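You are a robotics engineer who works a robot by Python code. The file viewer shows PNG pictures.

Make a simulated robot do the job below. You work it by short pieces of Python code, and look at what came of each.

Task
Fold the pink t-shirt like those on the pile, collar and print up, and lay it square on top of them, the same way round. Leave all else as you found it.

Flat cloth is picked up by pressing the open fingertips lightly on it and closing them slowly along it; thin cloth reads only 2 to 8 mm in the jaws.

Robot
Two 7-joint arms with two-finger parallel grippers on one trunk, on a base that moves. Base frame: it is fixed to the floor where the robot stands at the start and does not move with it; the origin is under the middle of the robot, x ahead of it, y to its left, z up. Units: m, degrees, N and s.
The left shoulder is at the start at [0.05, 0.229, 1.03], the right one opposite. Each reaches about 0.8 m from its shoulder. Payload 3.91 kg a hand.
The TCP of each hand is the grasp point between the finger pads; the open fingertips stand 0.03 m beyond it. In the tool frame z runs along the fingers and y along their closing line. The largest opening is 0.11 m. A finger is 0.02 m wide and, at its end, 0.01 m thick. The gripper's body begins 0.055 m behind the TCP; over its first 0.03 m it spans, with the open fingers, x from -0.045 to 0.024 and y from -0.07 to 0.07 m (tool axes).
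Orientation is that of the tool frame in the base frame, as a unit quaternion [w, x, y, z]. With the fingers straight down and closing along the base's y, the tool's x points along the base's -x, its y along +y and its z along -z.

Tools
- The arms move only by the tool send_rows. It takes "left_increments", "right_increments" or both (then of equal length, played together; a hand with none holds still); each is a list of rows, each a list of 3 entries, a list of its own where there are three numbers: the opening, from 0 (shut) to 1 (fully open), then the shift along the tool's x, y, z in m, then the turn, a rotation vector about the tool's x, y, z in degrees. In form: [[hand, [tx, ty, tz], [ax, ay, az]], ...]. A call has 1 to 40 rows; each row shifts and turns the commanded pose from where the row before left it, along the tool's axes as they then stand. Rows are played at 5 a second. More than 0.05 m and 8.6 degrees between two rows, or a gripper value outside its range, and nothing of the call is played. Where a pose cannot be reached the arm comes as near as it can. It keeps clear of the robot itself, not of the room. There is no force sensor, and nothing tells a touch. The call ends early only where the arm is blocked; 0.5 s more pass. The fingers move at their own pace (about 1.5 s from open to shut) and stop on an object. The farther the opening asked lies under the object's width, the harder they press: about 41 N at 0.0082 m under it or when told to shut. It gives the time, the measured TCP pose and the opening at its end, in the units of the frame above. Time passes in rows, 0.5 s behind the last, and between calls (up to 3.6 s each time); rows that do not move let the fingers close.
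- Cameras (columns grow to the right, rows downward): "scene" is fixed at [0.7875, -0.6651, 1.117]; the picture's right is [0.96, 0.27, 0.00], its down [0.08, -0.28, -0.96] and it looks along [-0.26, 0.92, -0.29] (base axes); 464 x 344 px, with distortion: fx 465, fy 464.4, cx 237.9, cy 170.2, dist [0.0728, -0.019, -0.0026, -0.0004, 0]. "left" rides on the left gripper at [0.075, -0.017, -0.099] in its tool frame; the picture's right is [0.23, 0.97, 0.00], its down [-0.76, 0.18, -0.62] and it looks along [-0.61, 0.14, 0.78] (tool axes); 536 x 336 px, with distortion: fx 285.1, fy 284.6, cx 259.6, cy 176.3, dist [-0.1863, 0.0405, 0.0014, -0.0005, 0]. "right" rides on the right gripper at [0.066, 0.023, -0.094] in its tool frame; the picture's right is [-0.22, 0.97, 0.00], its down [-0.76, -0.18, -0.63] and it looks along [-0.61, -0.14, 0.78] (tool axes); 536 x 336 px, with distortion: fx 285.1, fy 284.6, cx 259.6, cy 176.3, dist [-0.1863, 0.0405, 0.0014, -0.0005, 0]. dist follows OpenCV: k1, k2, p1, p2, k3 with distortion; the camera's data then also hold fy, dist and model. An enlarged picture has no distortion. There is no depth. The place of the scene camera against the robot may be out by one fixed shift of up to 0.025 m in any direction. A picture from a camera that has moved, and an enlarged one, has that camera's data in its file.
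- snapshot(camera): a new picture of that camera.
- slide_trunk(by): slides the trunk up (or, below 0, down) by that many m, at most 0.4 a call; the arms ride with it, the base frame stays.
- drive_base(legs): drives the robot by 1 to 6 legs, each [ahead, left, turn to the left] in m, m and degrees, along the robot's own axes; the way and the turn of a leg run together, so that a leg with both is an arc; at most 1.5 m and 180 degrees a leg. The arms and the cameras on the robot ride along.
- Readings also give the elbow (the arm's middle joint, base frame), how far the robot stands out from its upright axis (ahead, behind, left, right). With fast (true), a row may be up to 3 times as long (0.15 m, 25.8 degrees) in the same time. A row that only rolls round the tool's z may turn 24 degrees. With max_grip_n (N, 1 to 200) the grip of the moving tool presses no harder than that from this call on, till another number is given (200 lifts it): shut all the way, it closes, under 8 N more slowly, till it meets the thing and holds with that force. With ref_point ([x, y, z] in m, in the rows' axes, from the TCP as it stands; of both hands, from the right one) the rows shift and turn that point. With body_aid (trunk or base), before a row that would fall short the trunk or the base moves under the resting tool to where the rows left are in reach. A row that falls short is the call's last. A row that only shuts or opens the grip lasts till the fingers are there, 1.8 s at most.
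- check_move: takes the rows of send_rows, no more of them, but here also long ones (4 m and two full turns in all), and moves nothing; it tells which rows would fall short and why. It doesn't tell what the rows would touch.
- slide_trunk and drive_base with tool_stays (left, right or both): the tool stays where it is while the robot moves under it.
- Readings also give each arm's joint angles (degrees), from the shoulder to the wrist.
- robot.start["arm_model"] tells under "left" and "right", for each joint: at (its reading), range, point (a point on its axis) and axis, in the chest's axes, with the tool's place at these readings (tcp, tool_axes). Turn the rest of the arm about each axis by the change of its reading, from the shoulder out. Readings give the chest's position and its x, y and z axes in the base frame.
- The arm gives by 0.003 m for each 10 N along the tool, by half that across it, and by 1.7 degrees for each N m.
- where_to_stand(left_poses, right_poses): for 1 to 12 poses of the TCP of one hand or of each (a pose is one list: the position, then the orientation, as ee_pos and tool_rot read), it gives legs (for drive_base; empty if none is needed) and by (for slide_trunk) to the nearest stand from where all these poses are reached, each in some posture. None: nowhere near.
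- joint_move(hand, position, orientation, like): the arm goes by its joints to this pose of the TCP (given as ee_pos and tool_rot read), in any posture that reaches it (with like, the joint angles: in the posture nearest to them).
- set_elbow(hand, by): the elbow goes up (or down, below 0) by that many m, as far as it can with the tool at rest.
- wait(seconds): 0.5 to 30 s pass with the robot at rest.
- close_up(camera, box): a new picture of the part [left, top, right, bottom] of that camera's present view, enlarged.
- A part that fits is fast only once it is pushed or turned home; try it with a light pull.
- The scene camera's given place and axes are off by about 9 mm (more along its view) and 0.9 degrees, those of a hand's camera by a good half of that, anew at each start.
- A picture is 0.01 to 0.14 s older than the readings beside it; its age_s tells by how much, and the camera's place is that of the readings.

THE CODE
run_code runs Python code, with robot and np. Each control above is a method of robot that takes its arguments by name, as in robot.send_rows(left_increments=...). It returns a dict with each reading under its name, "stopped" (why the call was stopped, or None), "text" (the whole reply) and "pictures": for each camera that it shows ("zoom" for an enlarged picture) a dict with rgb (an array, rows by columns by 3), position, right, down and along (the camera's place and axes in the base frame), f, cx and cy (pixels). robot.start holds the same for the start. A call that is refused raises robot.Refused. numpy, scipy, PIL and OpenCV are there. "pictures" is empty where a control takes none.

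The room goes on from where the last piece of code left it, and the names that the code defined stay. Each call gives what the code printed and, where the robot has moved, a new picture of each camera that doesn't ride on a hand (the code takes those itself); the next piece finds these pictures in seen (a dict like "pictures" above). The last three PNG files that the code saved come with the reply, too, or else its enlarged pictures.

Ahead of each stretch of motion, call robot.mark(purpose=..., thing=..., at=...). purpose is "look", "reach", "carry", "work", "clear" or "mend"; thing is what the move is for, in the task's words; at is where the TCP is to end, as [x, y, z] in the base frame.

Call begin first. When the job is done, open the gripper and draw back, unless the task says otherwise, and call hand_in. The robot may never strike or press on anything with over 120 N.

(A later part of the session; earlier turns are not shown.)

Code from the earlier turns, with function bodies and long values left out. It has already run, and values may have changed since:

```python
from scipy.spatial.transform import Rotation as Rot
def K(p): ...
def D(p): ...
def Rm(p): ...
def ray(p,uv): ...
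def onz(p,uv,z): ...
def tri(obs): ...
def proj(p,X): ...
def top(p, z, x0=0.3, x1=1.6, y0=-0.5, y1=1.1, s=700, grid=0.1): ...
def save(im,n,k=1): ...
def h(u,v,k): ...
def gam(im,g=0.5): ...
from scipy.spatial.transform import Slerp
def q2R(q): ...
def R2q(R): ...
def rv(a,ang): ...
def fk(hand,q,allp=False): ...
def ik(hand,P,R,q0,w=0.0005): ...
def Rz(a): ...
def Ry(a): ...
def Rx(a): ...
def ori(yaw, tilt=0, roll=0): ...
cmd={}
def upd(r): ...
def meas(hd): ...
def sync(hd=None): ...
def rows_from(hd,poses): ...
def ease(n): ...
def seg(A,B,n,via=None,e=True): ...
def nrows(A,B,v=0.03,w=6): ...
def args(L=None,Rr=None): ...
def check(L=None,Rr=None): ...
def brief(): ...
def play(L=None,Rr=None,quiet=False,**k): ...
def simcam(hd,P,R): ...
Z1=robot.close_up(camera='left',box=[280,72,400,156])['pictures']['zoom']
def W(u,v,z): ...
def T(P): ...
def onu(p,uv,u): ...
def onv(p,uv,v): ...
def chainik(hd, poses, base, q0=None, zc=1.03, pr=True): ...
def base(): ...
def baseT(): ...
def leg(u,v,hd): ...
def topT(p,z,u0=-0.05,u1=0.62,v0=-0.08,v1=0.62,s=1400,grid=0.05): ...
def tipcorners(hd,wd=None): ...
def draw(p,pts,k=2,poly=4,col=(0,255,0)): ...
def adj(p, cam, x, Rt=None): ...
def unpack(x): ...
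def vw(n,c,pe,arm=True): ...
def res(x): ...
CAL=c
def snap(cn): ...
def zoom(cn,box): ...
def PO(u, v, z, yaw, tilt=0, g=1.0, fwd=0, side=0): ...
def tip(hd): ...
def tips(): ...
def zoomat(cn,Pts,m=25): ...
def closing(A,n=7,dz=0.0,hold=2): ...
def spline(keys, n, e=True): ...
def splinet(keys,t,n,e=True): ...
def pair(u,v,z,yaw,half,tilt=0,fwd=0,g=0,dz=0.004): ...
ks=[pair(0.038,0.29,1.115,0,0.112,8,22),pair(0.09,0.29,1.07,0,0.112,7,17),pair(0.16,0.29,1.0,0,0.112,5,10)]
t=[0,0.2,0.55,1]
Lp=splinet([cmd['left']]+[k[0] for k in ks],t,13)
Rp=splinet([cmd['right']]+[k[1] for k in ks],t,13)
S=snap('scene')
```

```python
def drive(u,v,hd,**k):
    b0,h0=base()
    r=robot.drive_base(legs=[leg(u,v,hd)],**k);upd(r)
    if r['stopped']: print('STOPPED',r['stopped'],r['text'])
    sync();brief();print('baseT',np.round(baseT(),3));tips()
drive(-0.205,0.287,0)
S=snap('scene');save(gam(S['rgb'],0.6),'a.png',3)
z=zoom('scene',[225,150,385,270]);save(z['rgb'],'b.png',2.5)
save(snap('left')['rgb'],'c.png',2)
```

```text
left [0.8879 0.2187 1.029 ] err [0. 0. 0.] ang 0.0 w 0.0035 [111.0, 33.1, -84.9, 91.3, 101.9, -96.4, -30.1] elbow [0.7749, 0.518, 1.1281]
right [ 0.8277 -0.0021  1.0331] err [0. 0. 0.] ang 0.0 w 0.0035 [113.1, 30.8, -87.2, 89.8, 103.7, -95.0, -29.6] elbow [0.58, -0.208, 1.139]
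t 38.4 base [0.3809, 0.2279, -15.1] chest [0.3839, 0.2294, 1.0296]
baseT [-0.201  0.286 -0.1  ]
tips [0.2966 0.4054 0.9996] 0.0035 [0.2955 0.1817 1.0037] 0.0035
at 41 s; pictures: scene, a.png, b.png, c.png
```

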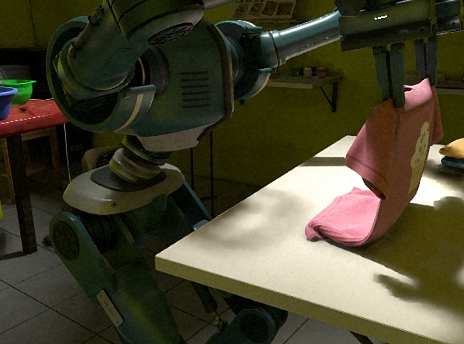

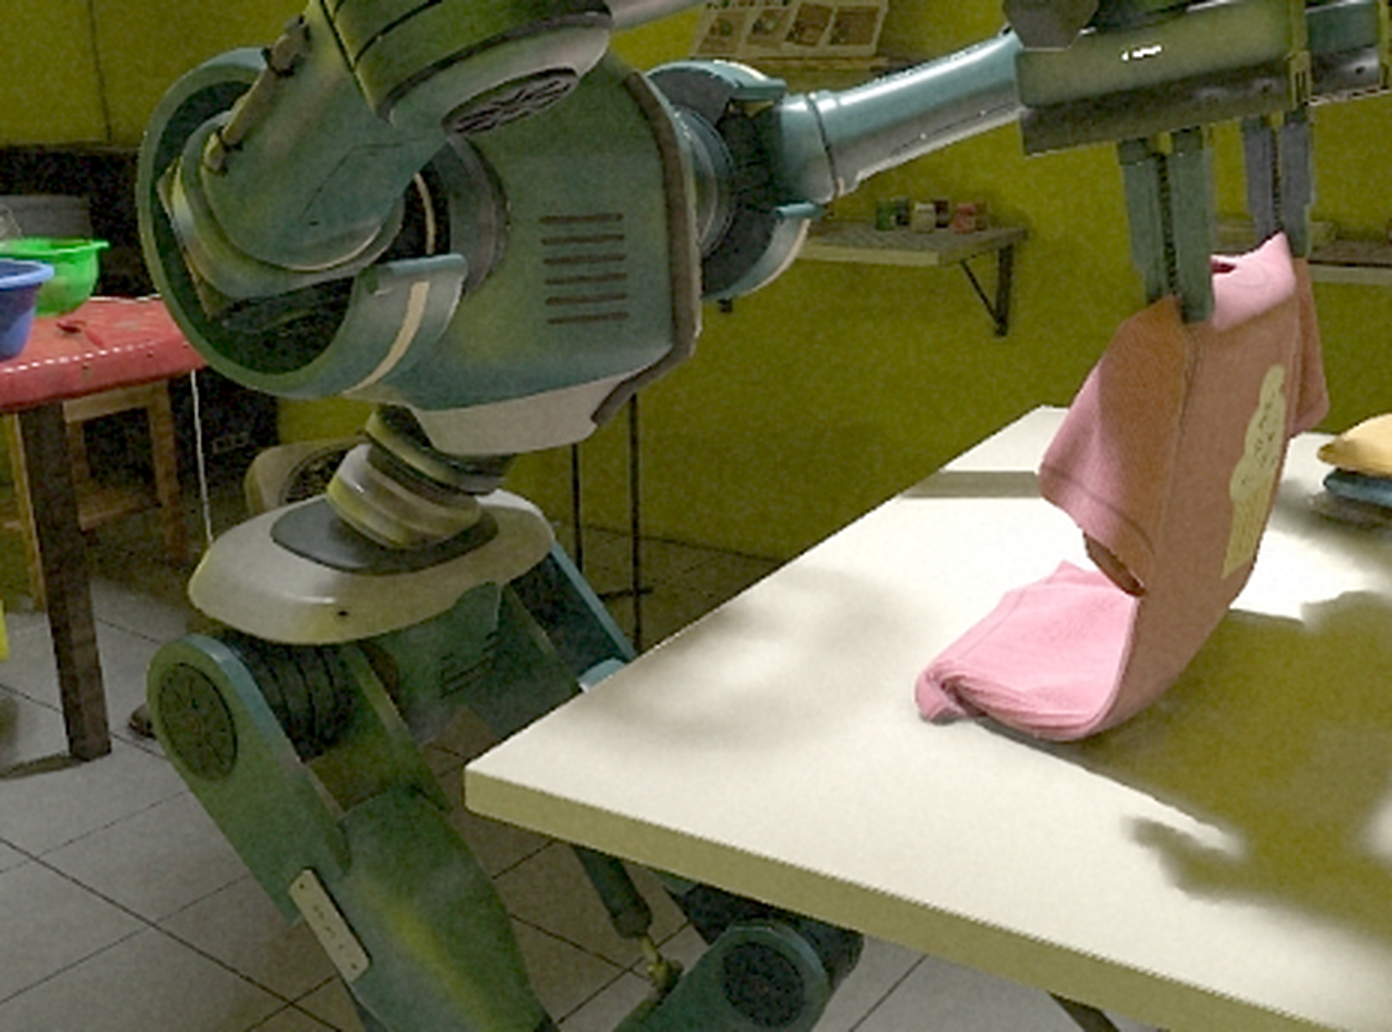

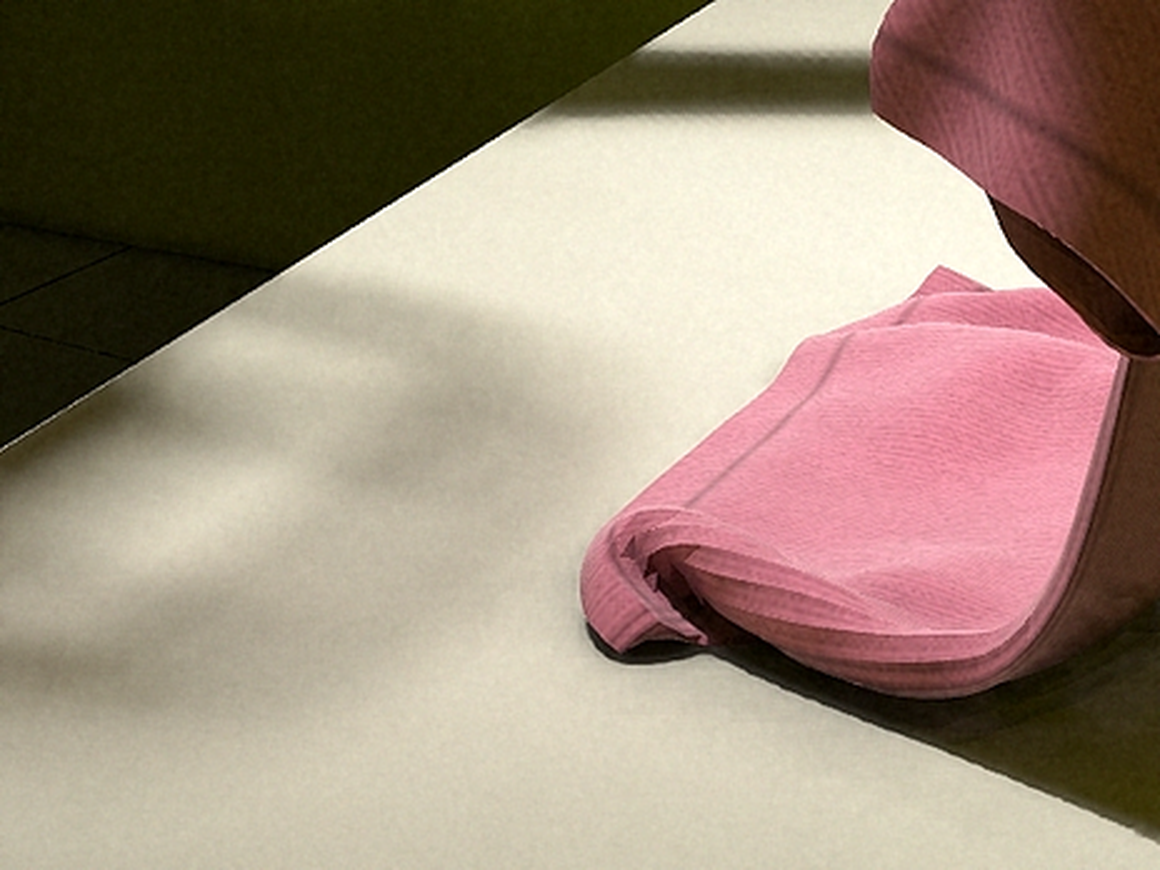

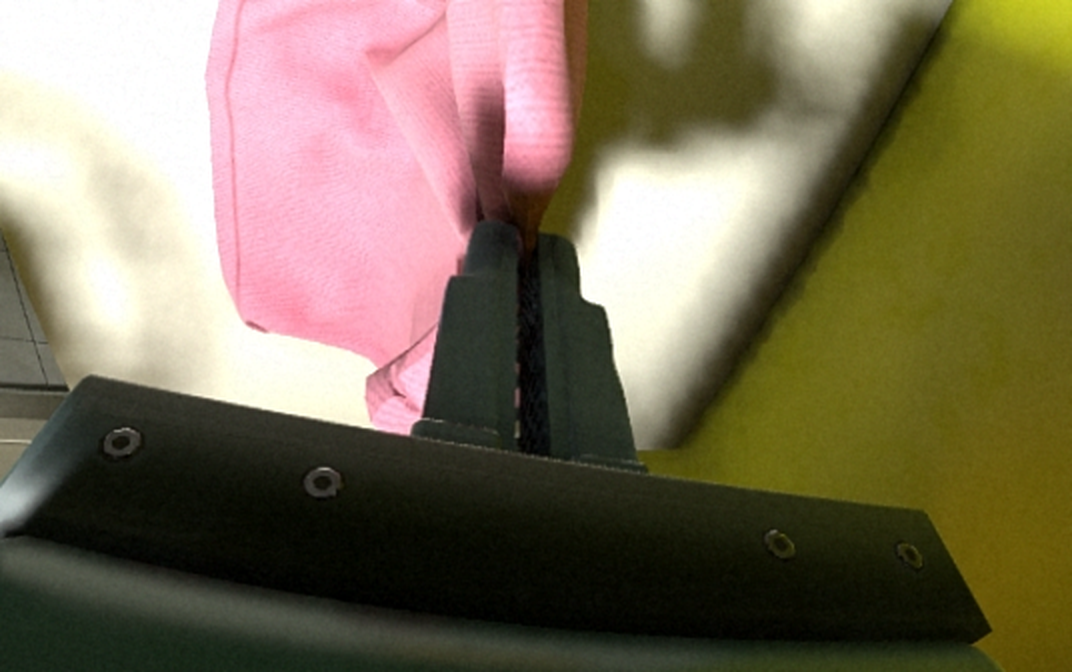

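```python
ks=[pair(0.21,0.29,1.07,0,0.112,6,14),pair(0.135,0.29,1.14,0,0.112,8,18)]
t=[0,0.5,1]
Lp=splinet([cmd['left']]+[k[0] for k in ks],t,12);Rp=splinet([cmd['right']]+[k[1] for k in ks],t,12)
robot.mark(purpose='mend',thing='free the tucked hem of the pink t-shirt',at=list(W(-0.05,0.18,1.17)))
play(Lp,Rp);tips()
drive(-0.39,0.287,0)
S=snap('scene');save(gam(S['rgb'],0.6),'a.png',3)
save(snap('left')['rgb'],'b.png',2);save(snap('right')['rgb'],'c.png',2)
```

```text
left [0.728  0.2601 1.1689] err [0.0003 0.0003 0.0006] ang 0.4 w 0.0035 [133.3, 39.1, -74.5, 107.5, 122.3, -104.4, -11.7] elbow [0.7141, 0.5641, 1.207]
right [0.6676 0.0356 1.1728] err [0.0001 0.0003 0.0005] ang 0.4 w 0.0035 [132.1, 37.3, -72.7, 106.2, 121.7, -105.5, -11.2] elbow [0.508, -0.2211, 1.208]
t 43.7 base [0.3894, 0.2263, -15.5] chest [0.3846, 0.2292, 1.03]
tips [0.1351 0.4023 1.1406] 0.0035 [0.1348 0.1783 1.1445] 0.0035
left [0.5343 0.315  1.1686] err [0. 0. 0.] ang 0.0 w 0.0035 [133.2, 39.1, -74.5, 107.5, 122.3, -104.4, -11.8] elbow [0.517, 0.619, 1.207]
right [0.4768 0.0897 1.1723] err [0. 0. 0.] ang 0.0 w 0.0035 [132.0, 37.3, -72.7, 106.2, 121.6, -105.5, -11.2] elbow [0.3209, -0.1679, 1.2069]
t 45.7 base [0.1941, 0.2817, -14.7] chest [0.1908, 0.2802, 1.03]
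baseT [-0.395  0.289  0.3  ]
tips [-0.0662  0.4053  1.1403] 0.0035 [-0.0635  0.1813  1.144 ] 0.0035
at 48 s; pictures: scene, a.png, b.png, c.png
```

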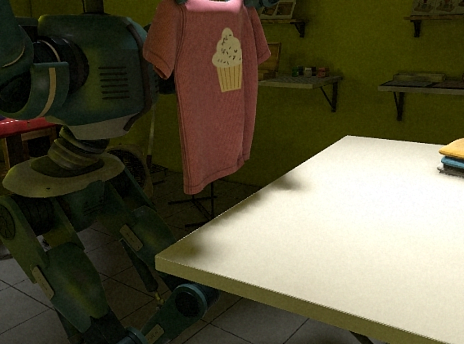

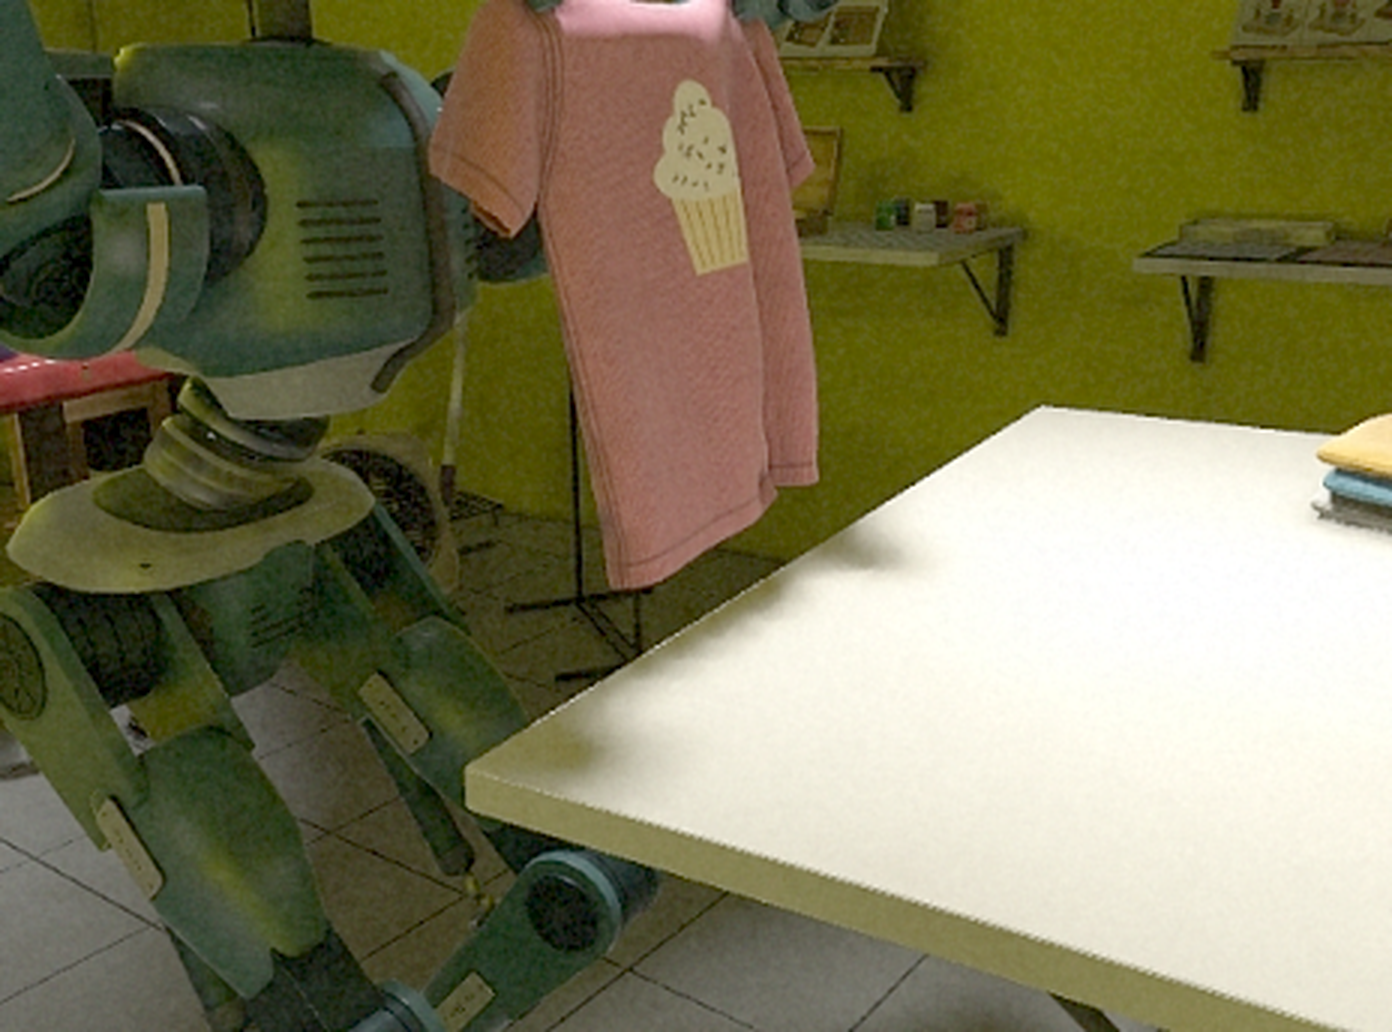

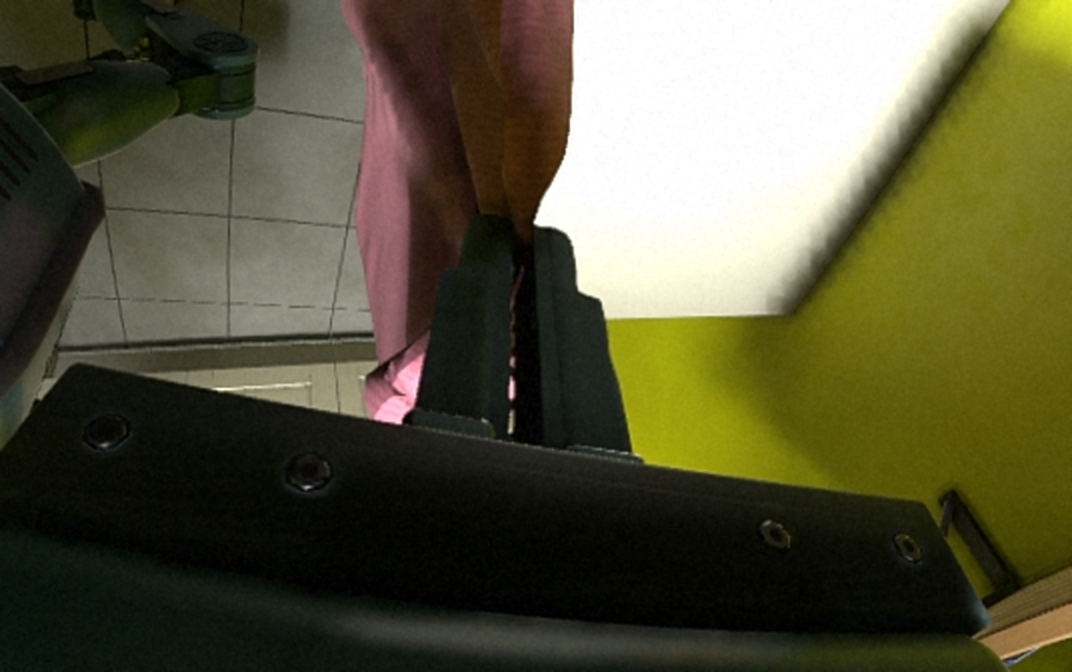

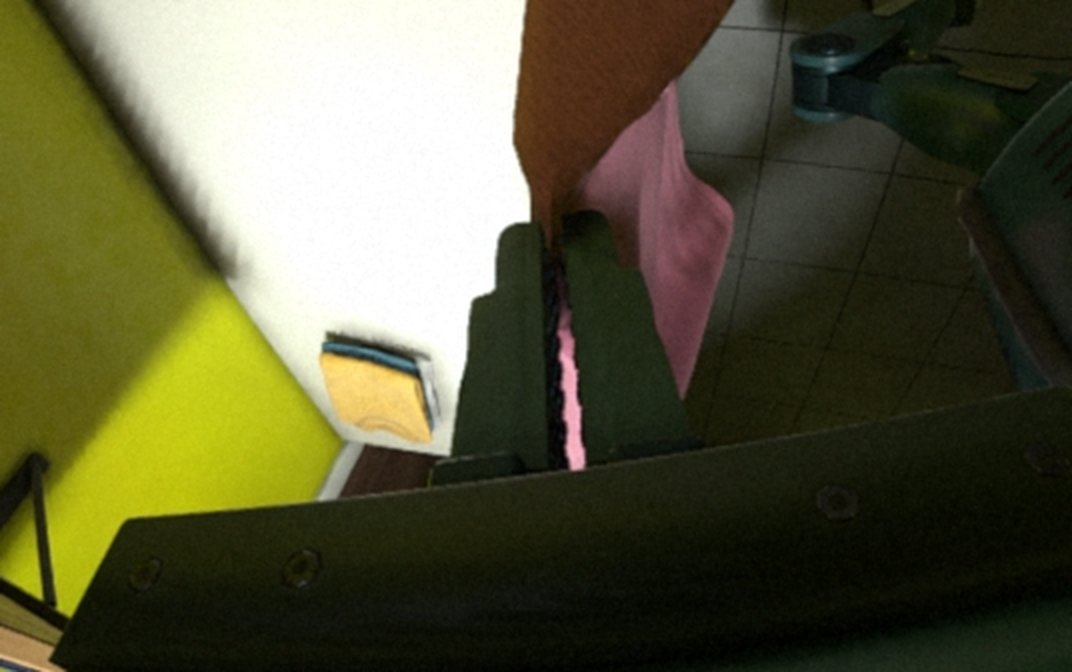

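```python
for uv,v in [((818,482),0.43),((775,497),0.34),((640,588),0.15),((612,586),0.15)]: print(onv(S,h(*uv,3),v))
ZP2=zoom('right',[140,150,240,235]);save(ZP2['rgb'],'a.png',2)
Z1c=adj(Z1,'left',CAL['left'])
save(topT(Z1c,0.835,0.25,0.56,0.56,0.9,2800),'b.png');save(topT(ZP2,0.835,0.25,0.56,0.56,0.9,2800),'c.png')
```

```text
[-0.0113  0.43    0.8199]
[0.0003 0.34   0.8329]
[0.0143 0.15   0.8296]
[-0.0051  0.15    0.8274]
at 50 s; pictures: a.png, b.png, c.png
```

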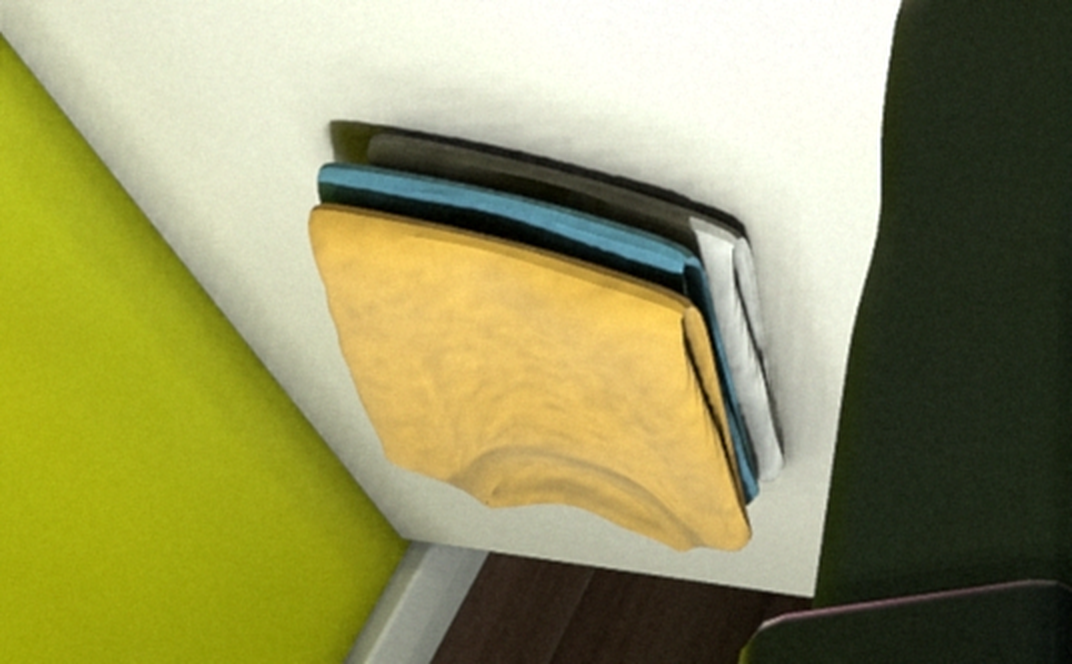

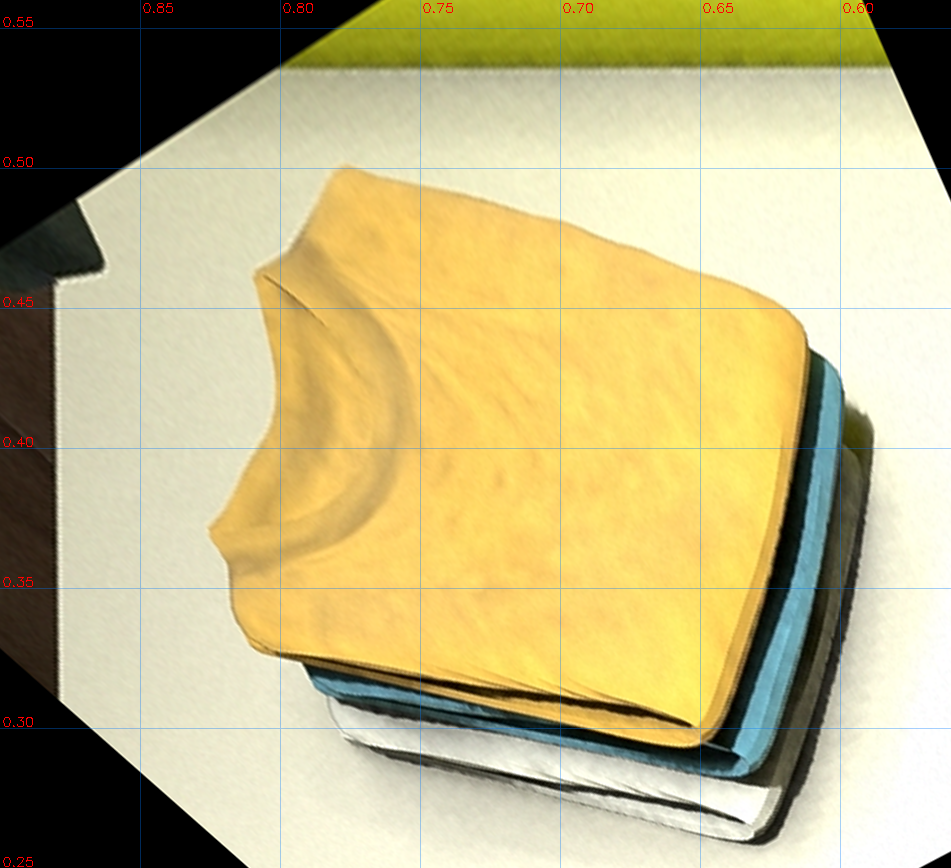

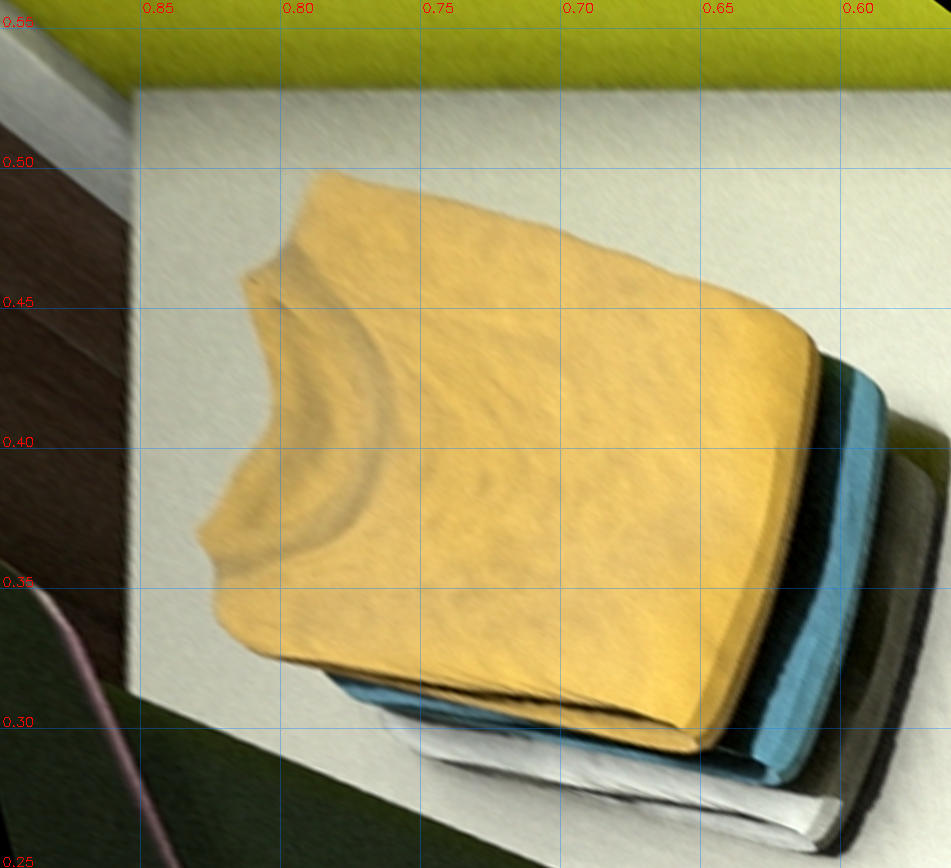

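```python
S=snap('scene');im=draw(S,np.array([W(0,0.15,0.83),W(0,0.43,0.82),W(-0.03,0.43,0.82),W(-0.03,0.15,0.83)]),3);save(gam(im,0.6),'a.png')
```

```text
at 50 s; pictures: a.png
```

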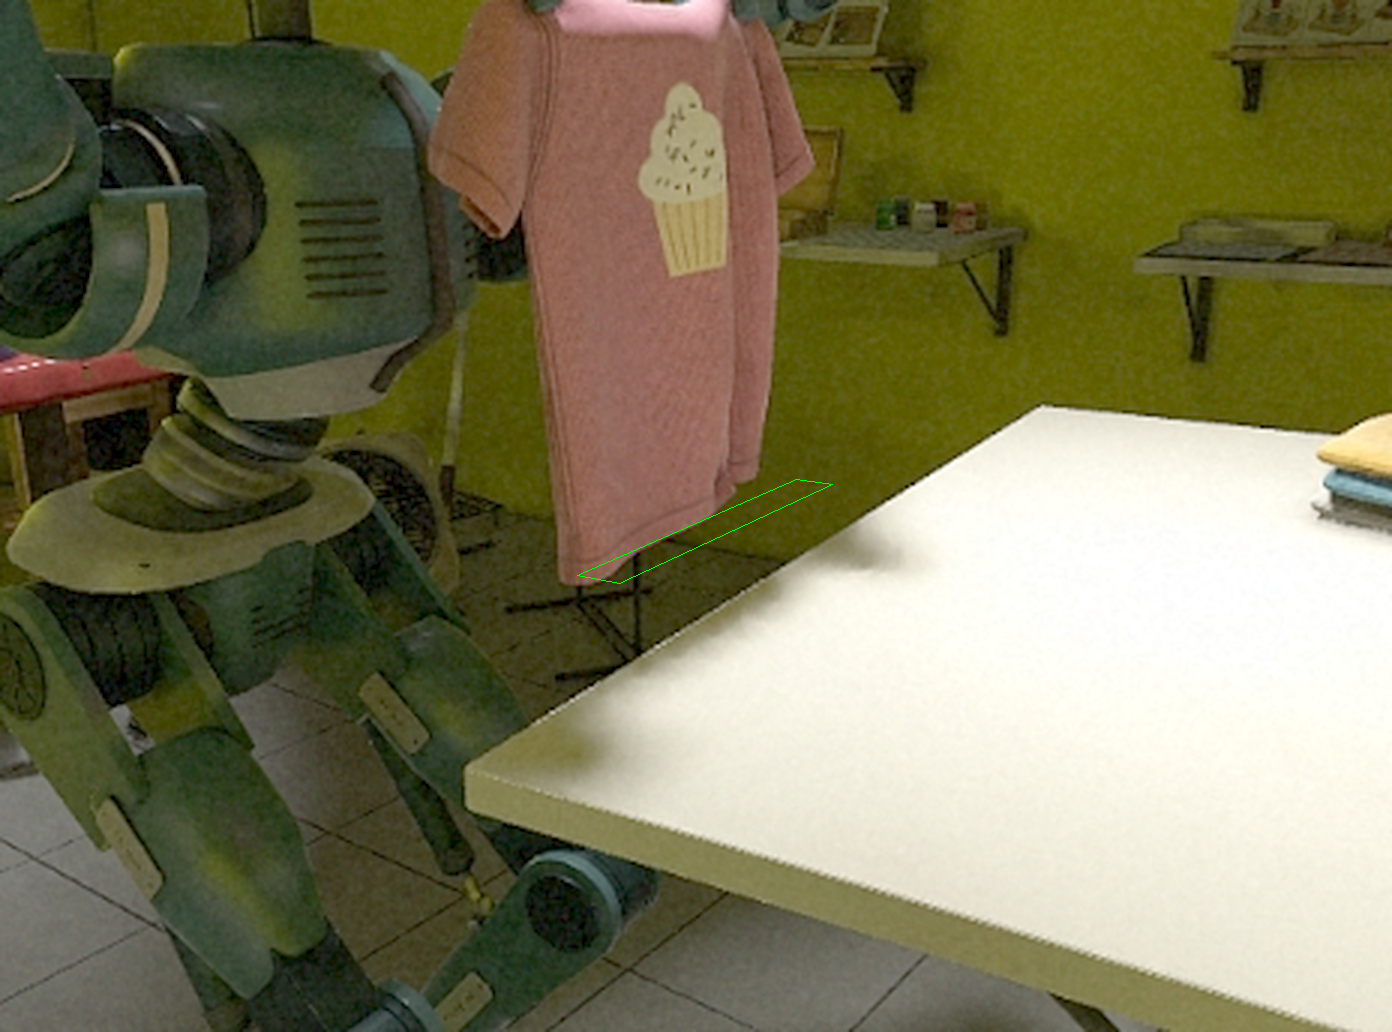

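```python
ks=[pair(-0.066,0.292,1.06,0,0.112,6,12),pair(-0.05,0.292,0.97,0,0.112,4,5)]
t=[0,0.5,1]
Lp=splinet([cmd['left']]+[k[0] for k in ks],t,10);Rp=splinet([cmd['right']]+[k[1] for k in ks],t,10)
robot.mark(purpose='work',thing='lay the pink t-shirt face down',at=list(W(0.39,0.18,0.82)))
play(Lp,Rp);tips()
drive(-0.205,0.289,0)
S=snap('scene');save(gam(S['rgb'],0.6),'a.png',3)
save(snap('left')['rgb'],'b.png',2);save(snap('right')['rgb'],'c.png',2)
```

```text
left [0.5562 0.3056 0.9999] err [ 0.0009 -0.0003  0.0001] ang 0.2 w 0.0035 [116.1, 41.6, -86.2, 120.3, 113.5, -93.1, -9.6] elbow [0.5561, 0.6191, 1.1391]
right [0.4965 0.0848 1.0043] err [ 0.0003 -0.0007  0.0005] ang 0.2 w 0.0035 [114.4, 40.4, -83.2, 120.1, 113.0, -95.2, -7.1] elbow [0.3528, -0.1901, 1.134]
t 52.9 base [0.1883, 0.2813, -14.4] chest [0.1904, 0.2802, 1.0295]
tips [-0.0491  0.404   0.9701] 0.0035 [-0.0495  0.1793  0.9745] 0.0035
left [0.7521 0.2486 0.9999] err [0. 0. 0.] ang 0.0 w 0.0035 [116.1, 41.6, -86.2, 120.4, 113.5, -93.1, -9.6] elbow [0.757, 0.562, 1.1392]
right [0.6893 0.0293 1.0043] err [0. 0. 0.] ang 0.0 w 0.0035 [114.3, 40.3, -83.2, 119.9, 113.1, -95.1, -7.2] elbow [0.542, -0.244, 1.1338]
t 55.0 base [0.3846, 0.2269, -15.5] chest [0.3858, 0.2286, 1.0296]
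baseT [-0.197  0.286 -0.5  ]
tips [0.1549 0.3996 0.9701] 0.0035 [0.1511 0.1756 0.9745] 0.0035
at 57 s; pictures: scene, a.png, b.png, c.png
```

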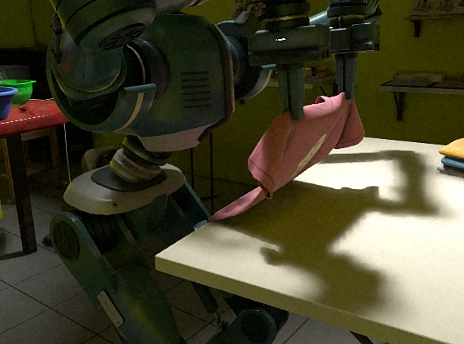

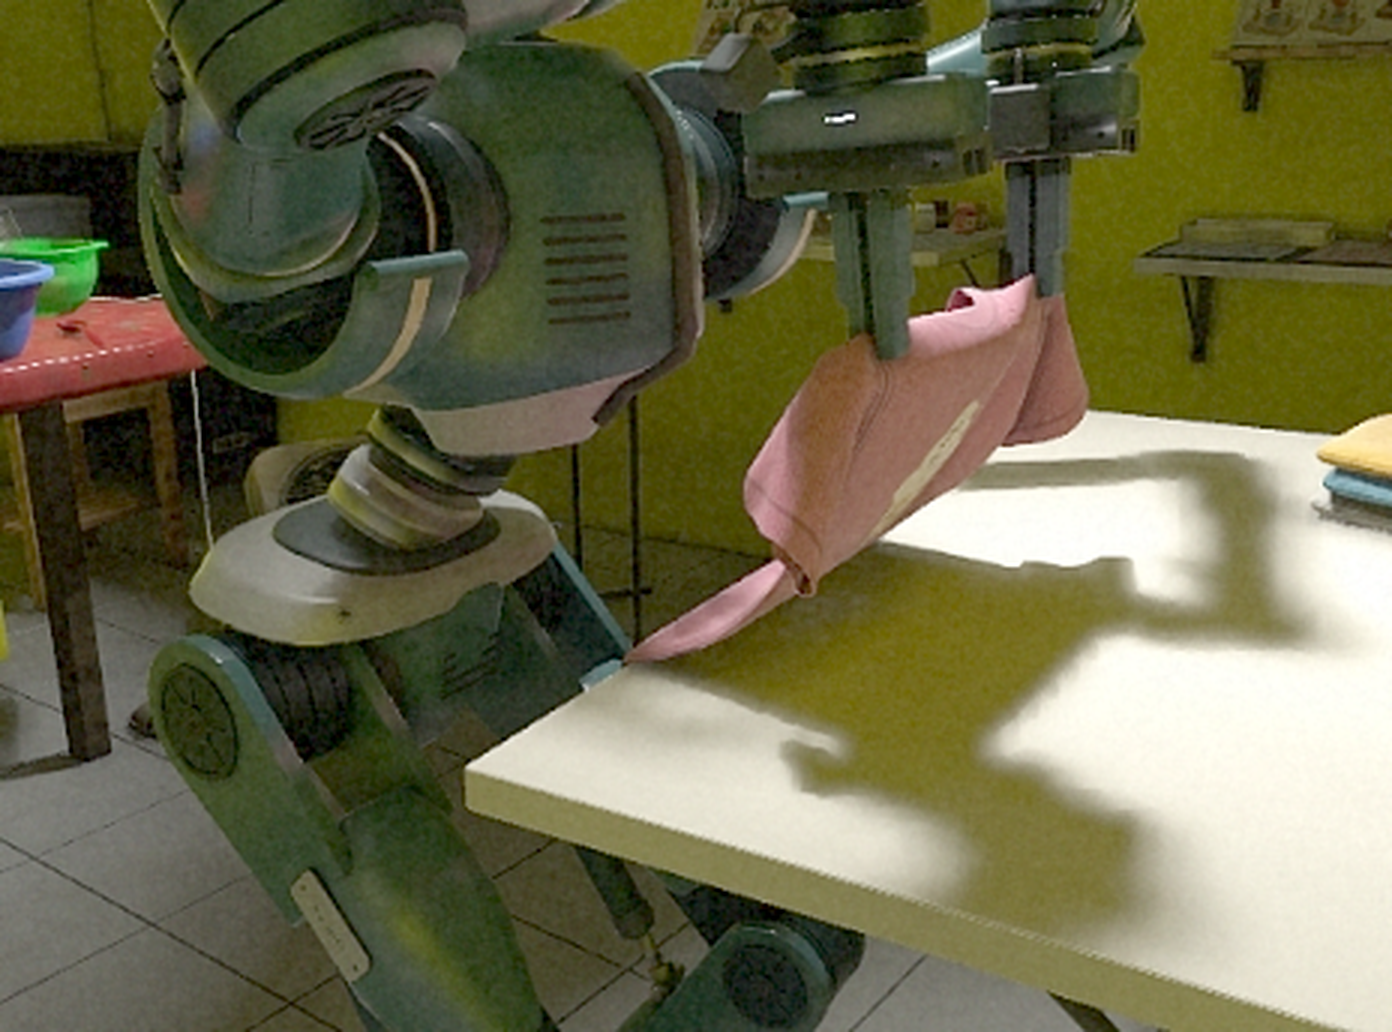

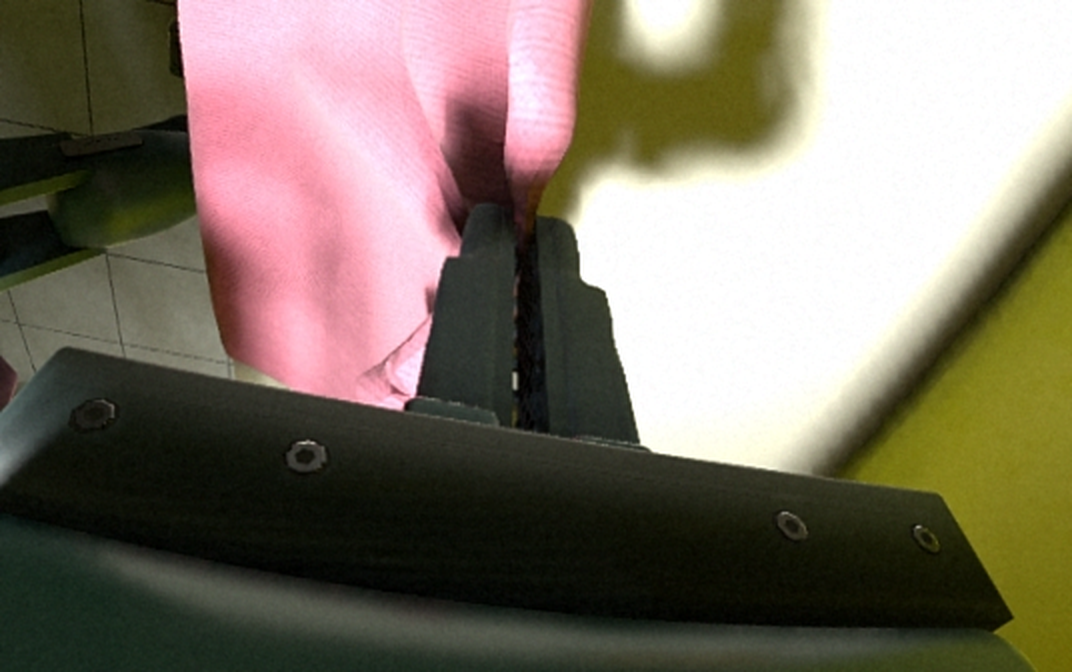

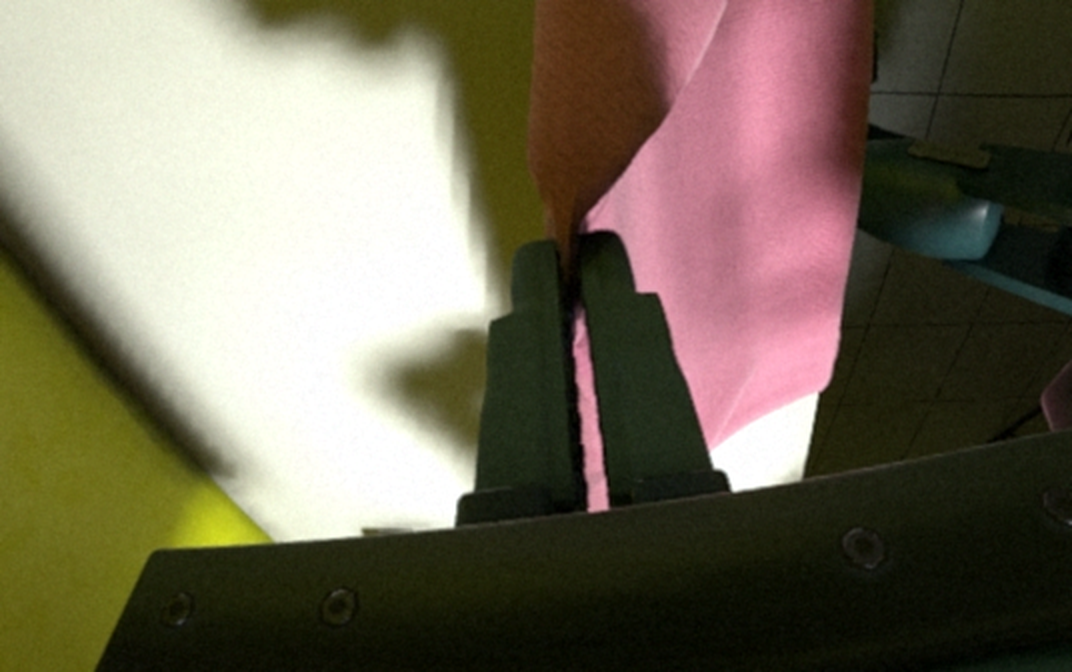

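```python
ks=[pair(0.24,0.289,0.935,0,0.112,3,2),pair(0.315,0.289,0.87,0,0.112,2,0),pair(0.385,0.289,0.80,0,0.112,0,-5)]
t=[0,0.32,0.66,1]
Lp=splinet([cmd['left']]+[k[0] for k in ks],t,20);Rp=splinet([cmd['right']]+[k[1] for k in ks],t,20)
print(robot.check_move(**args(Lp,Rp))['text'])
play(Lp,Rp);tips()
S=snap('scene');z=zoom('scene',[200,130,464,328]);save(gam(z['rgb'],0.8),'a.png',3)
save(snap('left')['rgb'],'b.png',2);save(snap('right')['rgb'],'c.png',2)
```

```text
every row is in reach
left [0.9791 0.1873 0.8299] err [-0.0001  0.0003  0.    ] ang 0.1 w 0.0035 [92.8, 15.0, -98.6, 54.7, 99.8, -89.1, -50.7] elbow [0.8052, 0.4139, 1.0418]
right [ 0.9206 -0.0284  0.8339] err [-0.0006  0.001   0.    ] ang 0.2 w 0.0035 [91.4, 13.6, -94.7, 53.5, 96.8, -91.0, -50.7] elbow [0.655, -0.138, 1.036]
t 61.8 base [0.3869, 0.2277, -15.3] chest [0.3862, 0.2285, 1.0299]
tips [0.3848 0.4013 0.8   ] 0.0035 [0.3843 0.1777 0.804 ] 0.0035
at 62 s; pictures: scene, a.png, b.png, c.png
```

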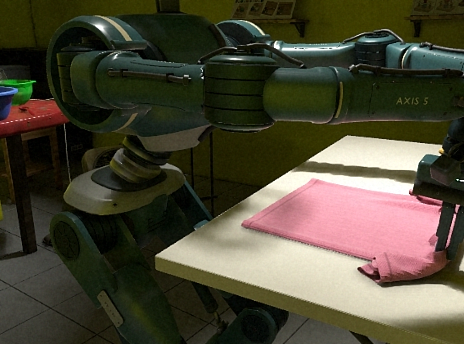

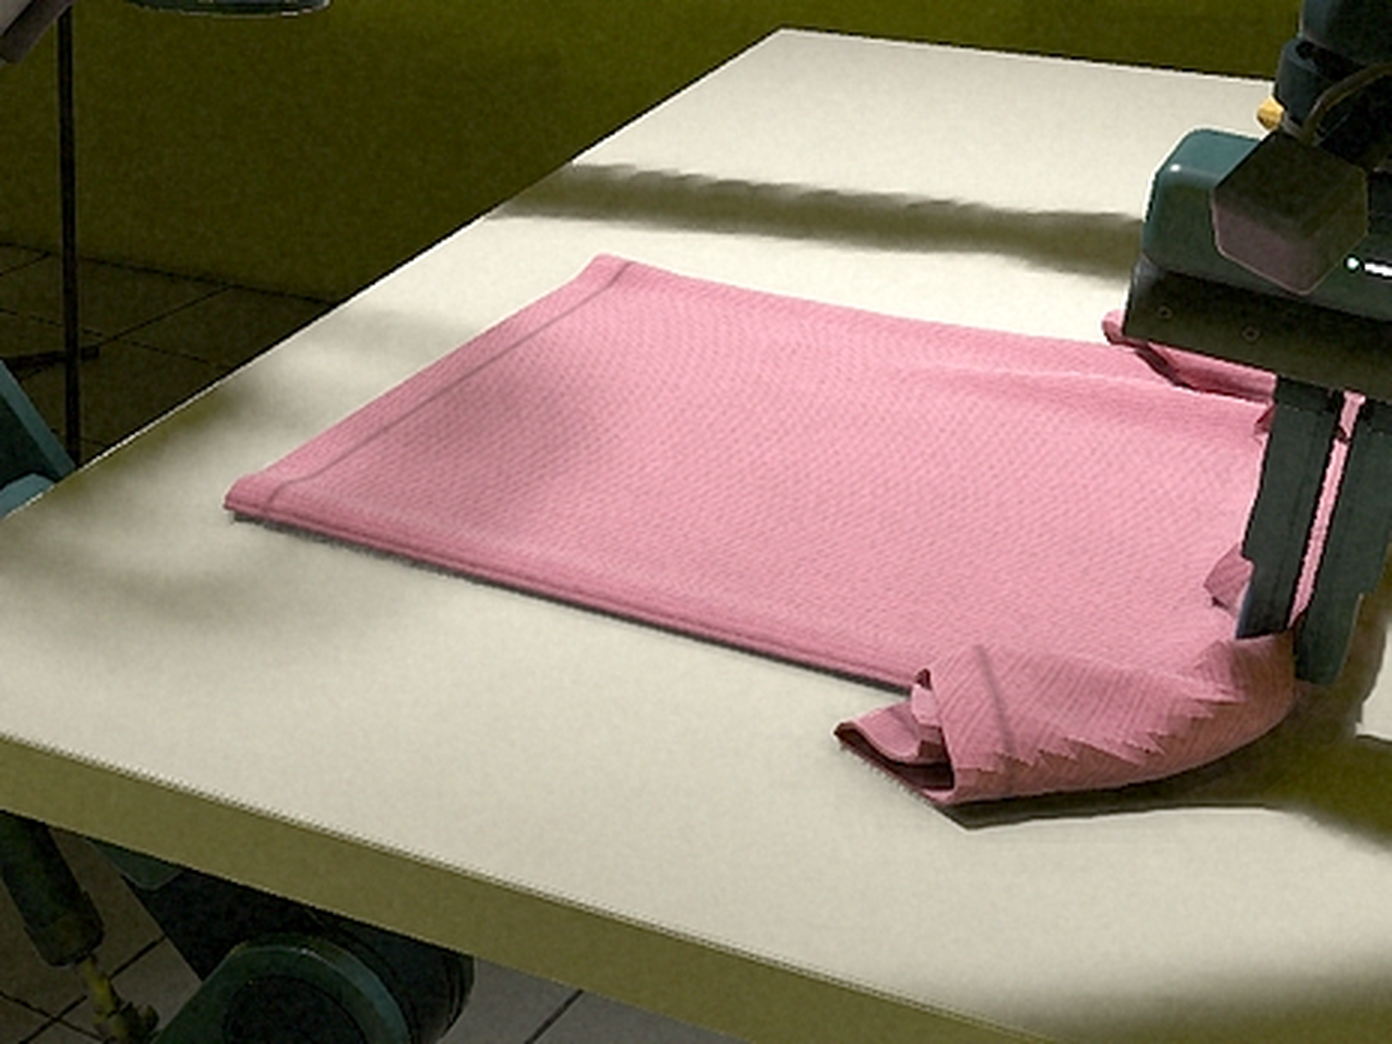

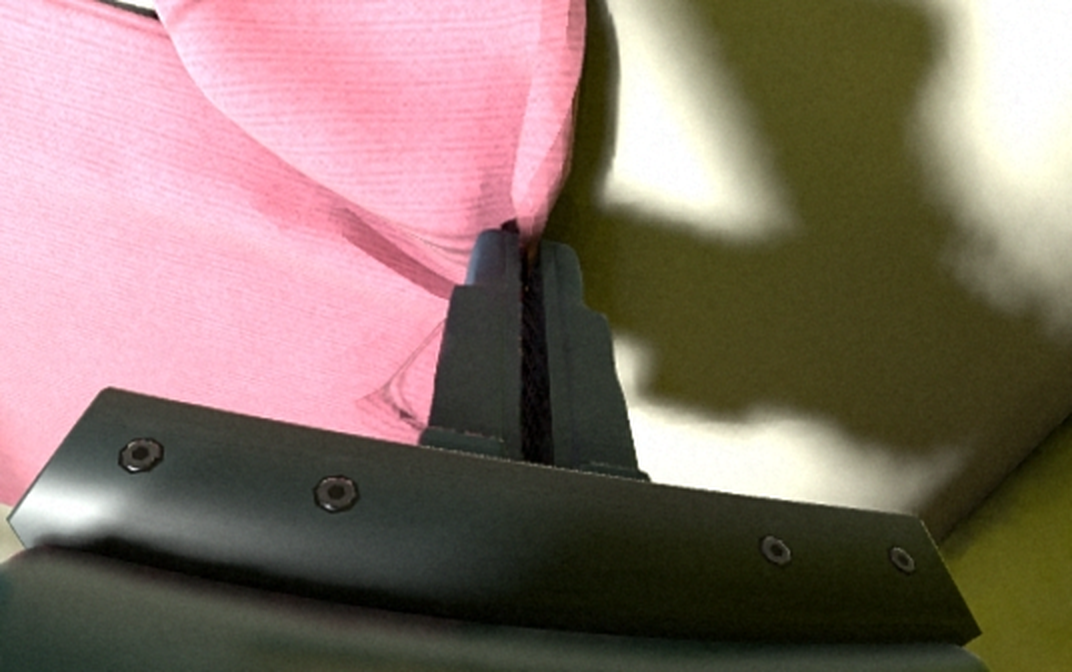

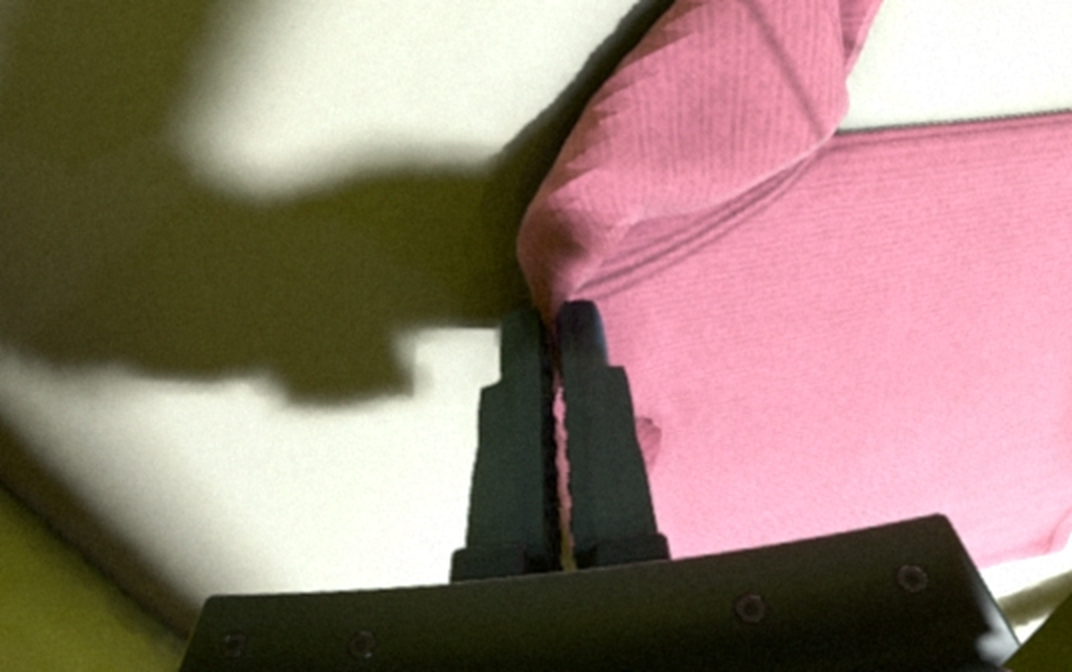

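```python
robot.mark(purpose='clear',thing='the pink t-shirt',at=list(W(0.39,0.18,0.93)))
ks=[pair(0.387,0.289,0.791,0,0.112,0,-5,0.0),pair(0.395,0.289,0.790,0,0.112,0,-5,0.15),pair(0.405,0.289,0.790,0,0.112,0,-4,0.3),pair(0.415,0.289,0.792,0,0.112,0,-3,0.4),pair(0.422,0.289,0.80,0,0.112,0,-2,0.42),pair(0.424,0.289,0.82,0,0.112,0,0,0.42),pair(0.42,0.289,0.85,0,0.112,0,0,0.42),pair(0.41,0.289,0.875,0,0.112,0,0,0.42),pair(0.40,0.289,0.89,0,0.112,0,0,0.42)]
Lp=[k[0] for k in ks];Rp=[k[1] for k in ks]
print(robot.check_move(**args(Lp,Rp))['text'])
play(Lp,Rp);tips()
S=snap('scene');z=zoom('scene',[200,130,464,328]);save(gam(z['rgb'],0.8),'a.png',3)
L3=snap('left');R3=snap('right')
save(draw(L3,tipcorners('left')),'b.png');save(draw(R3,tipcorners('right')),'c.png')
```

```text
every row is in reach
left [0.9905 0.1843 0.9197] err [-0.0007  0.0005 -0.0003] ang 0.2 w 0.0458 [101.3, 14.9, -96.4, 54.1, 100.7, -93.7, -50.7] elbow [0.8, 0.4151, 1.0867]
right [ 0.9322 -0.0317  0.924 ] err [-0.001   0.0009  0.    ] ang 0.1 w 0.0465 [100.7, 13.2, -94.4, 52.4, 99.5, -94.8, -51.2] elbow [0.6509, -0.135, 1.086]
t 64.1 base [0.3869, 0.2278, -15.3] chest [0.3863, 0.2285, 1.0299]
tips [0.3992 0.4014 0.8897] 0.0458 [0.3989 0.1776 0.894 ] 0.0465
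at 64 s; pictures: scene, a.png, b.png, c.png
```

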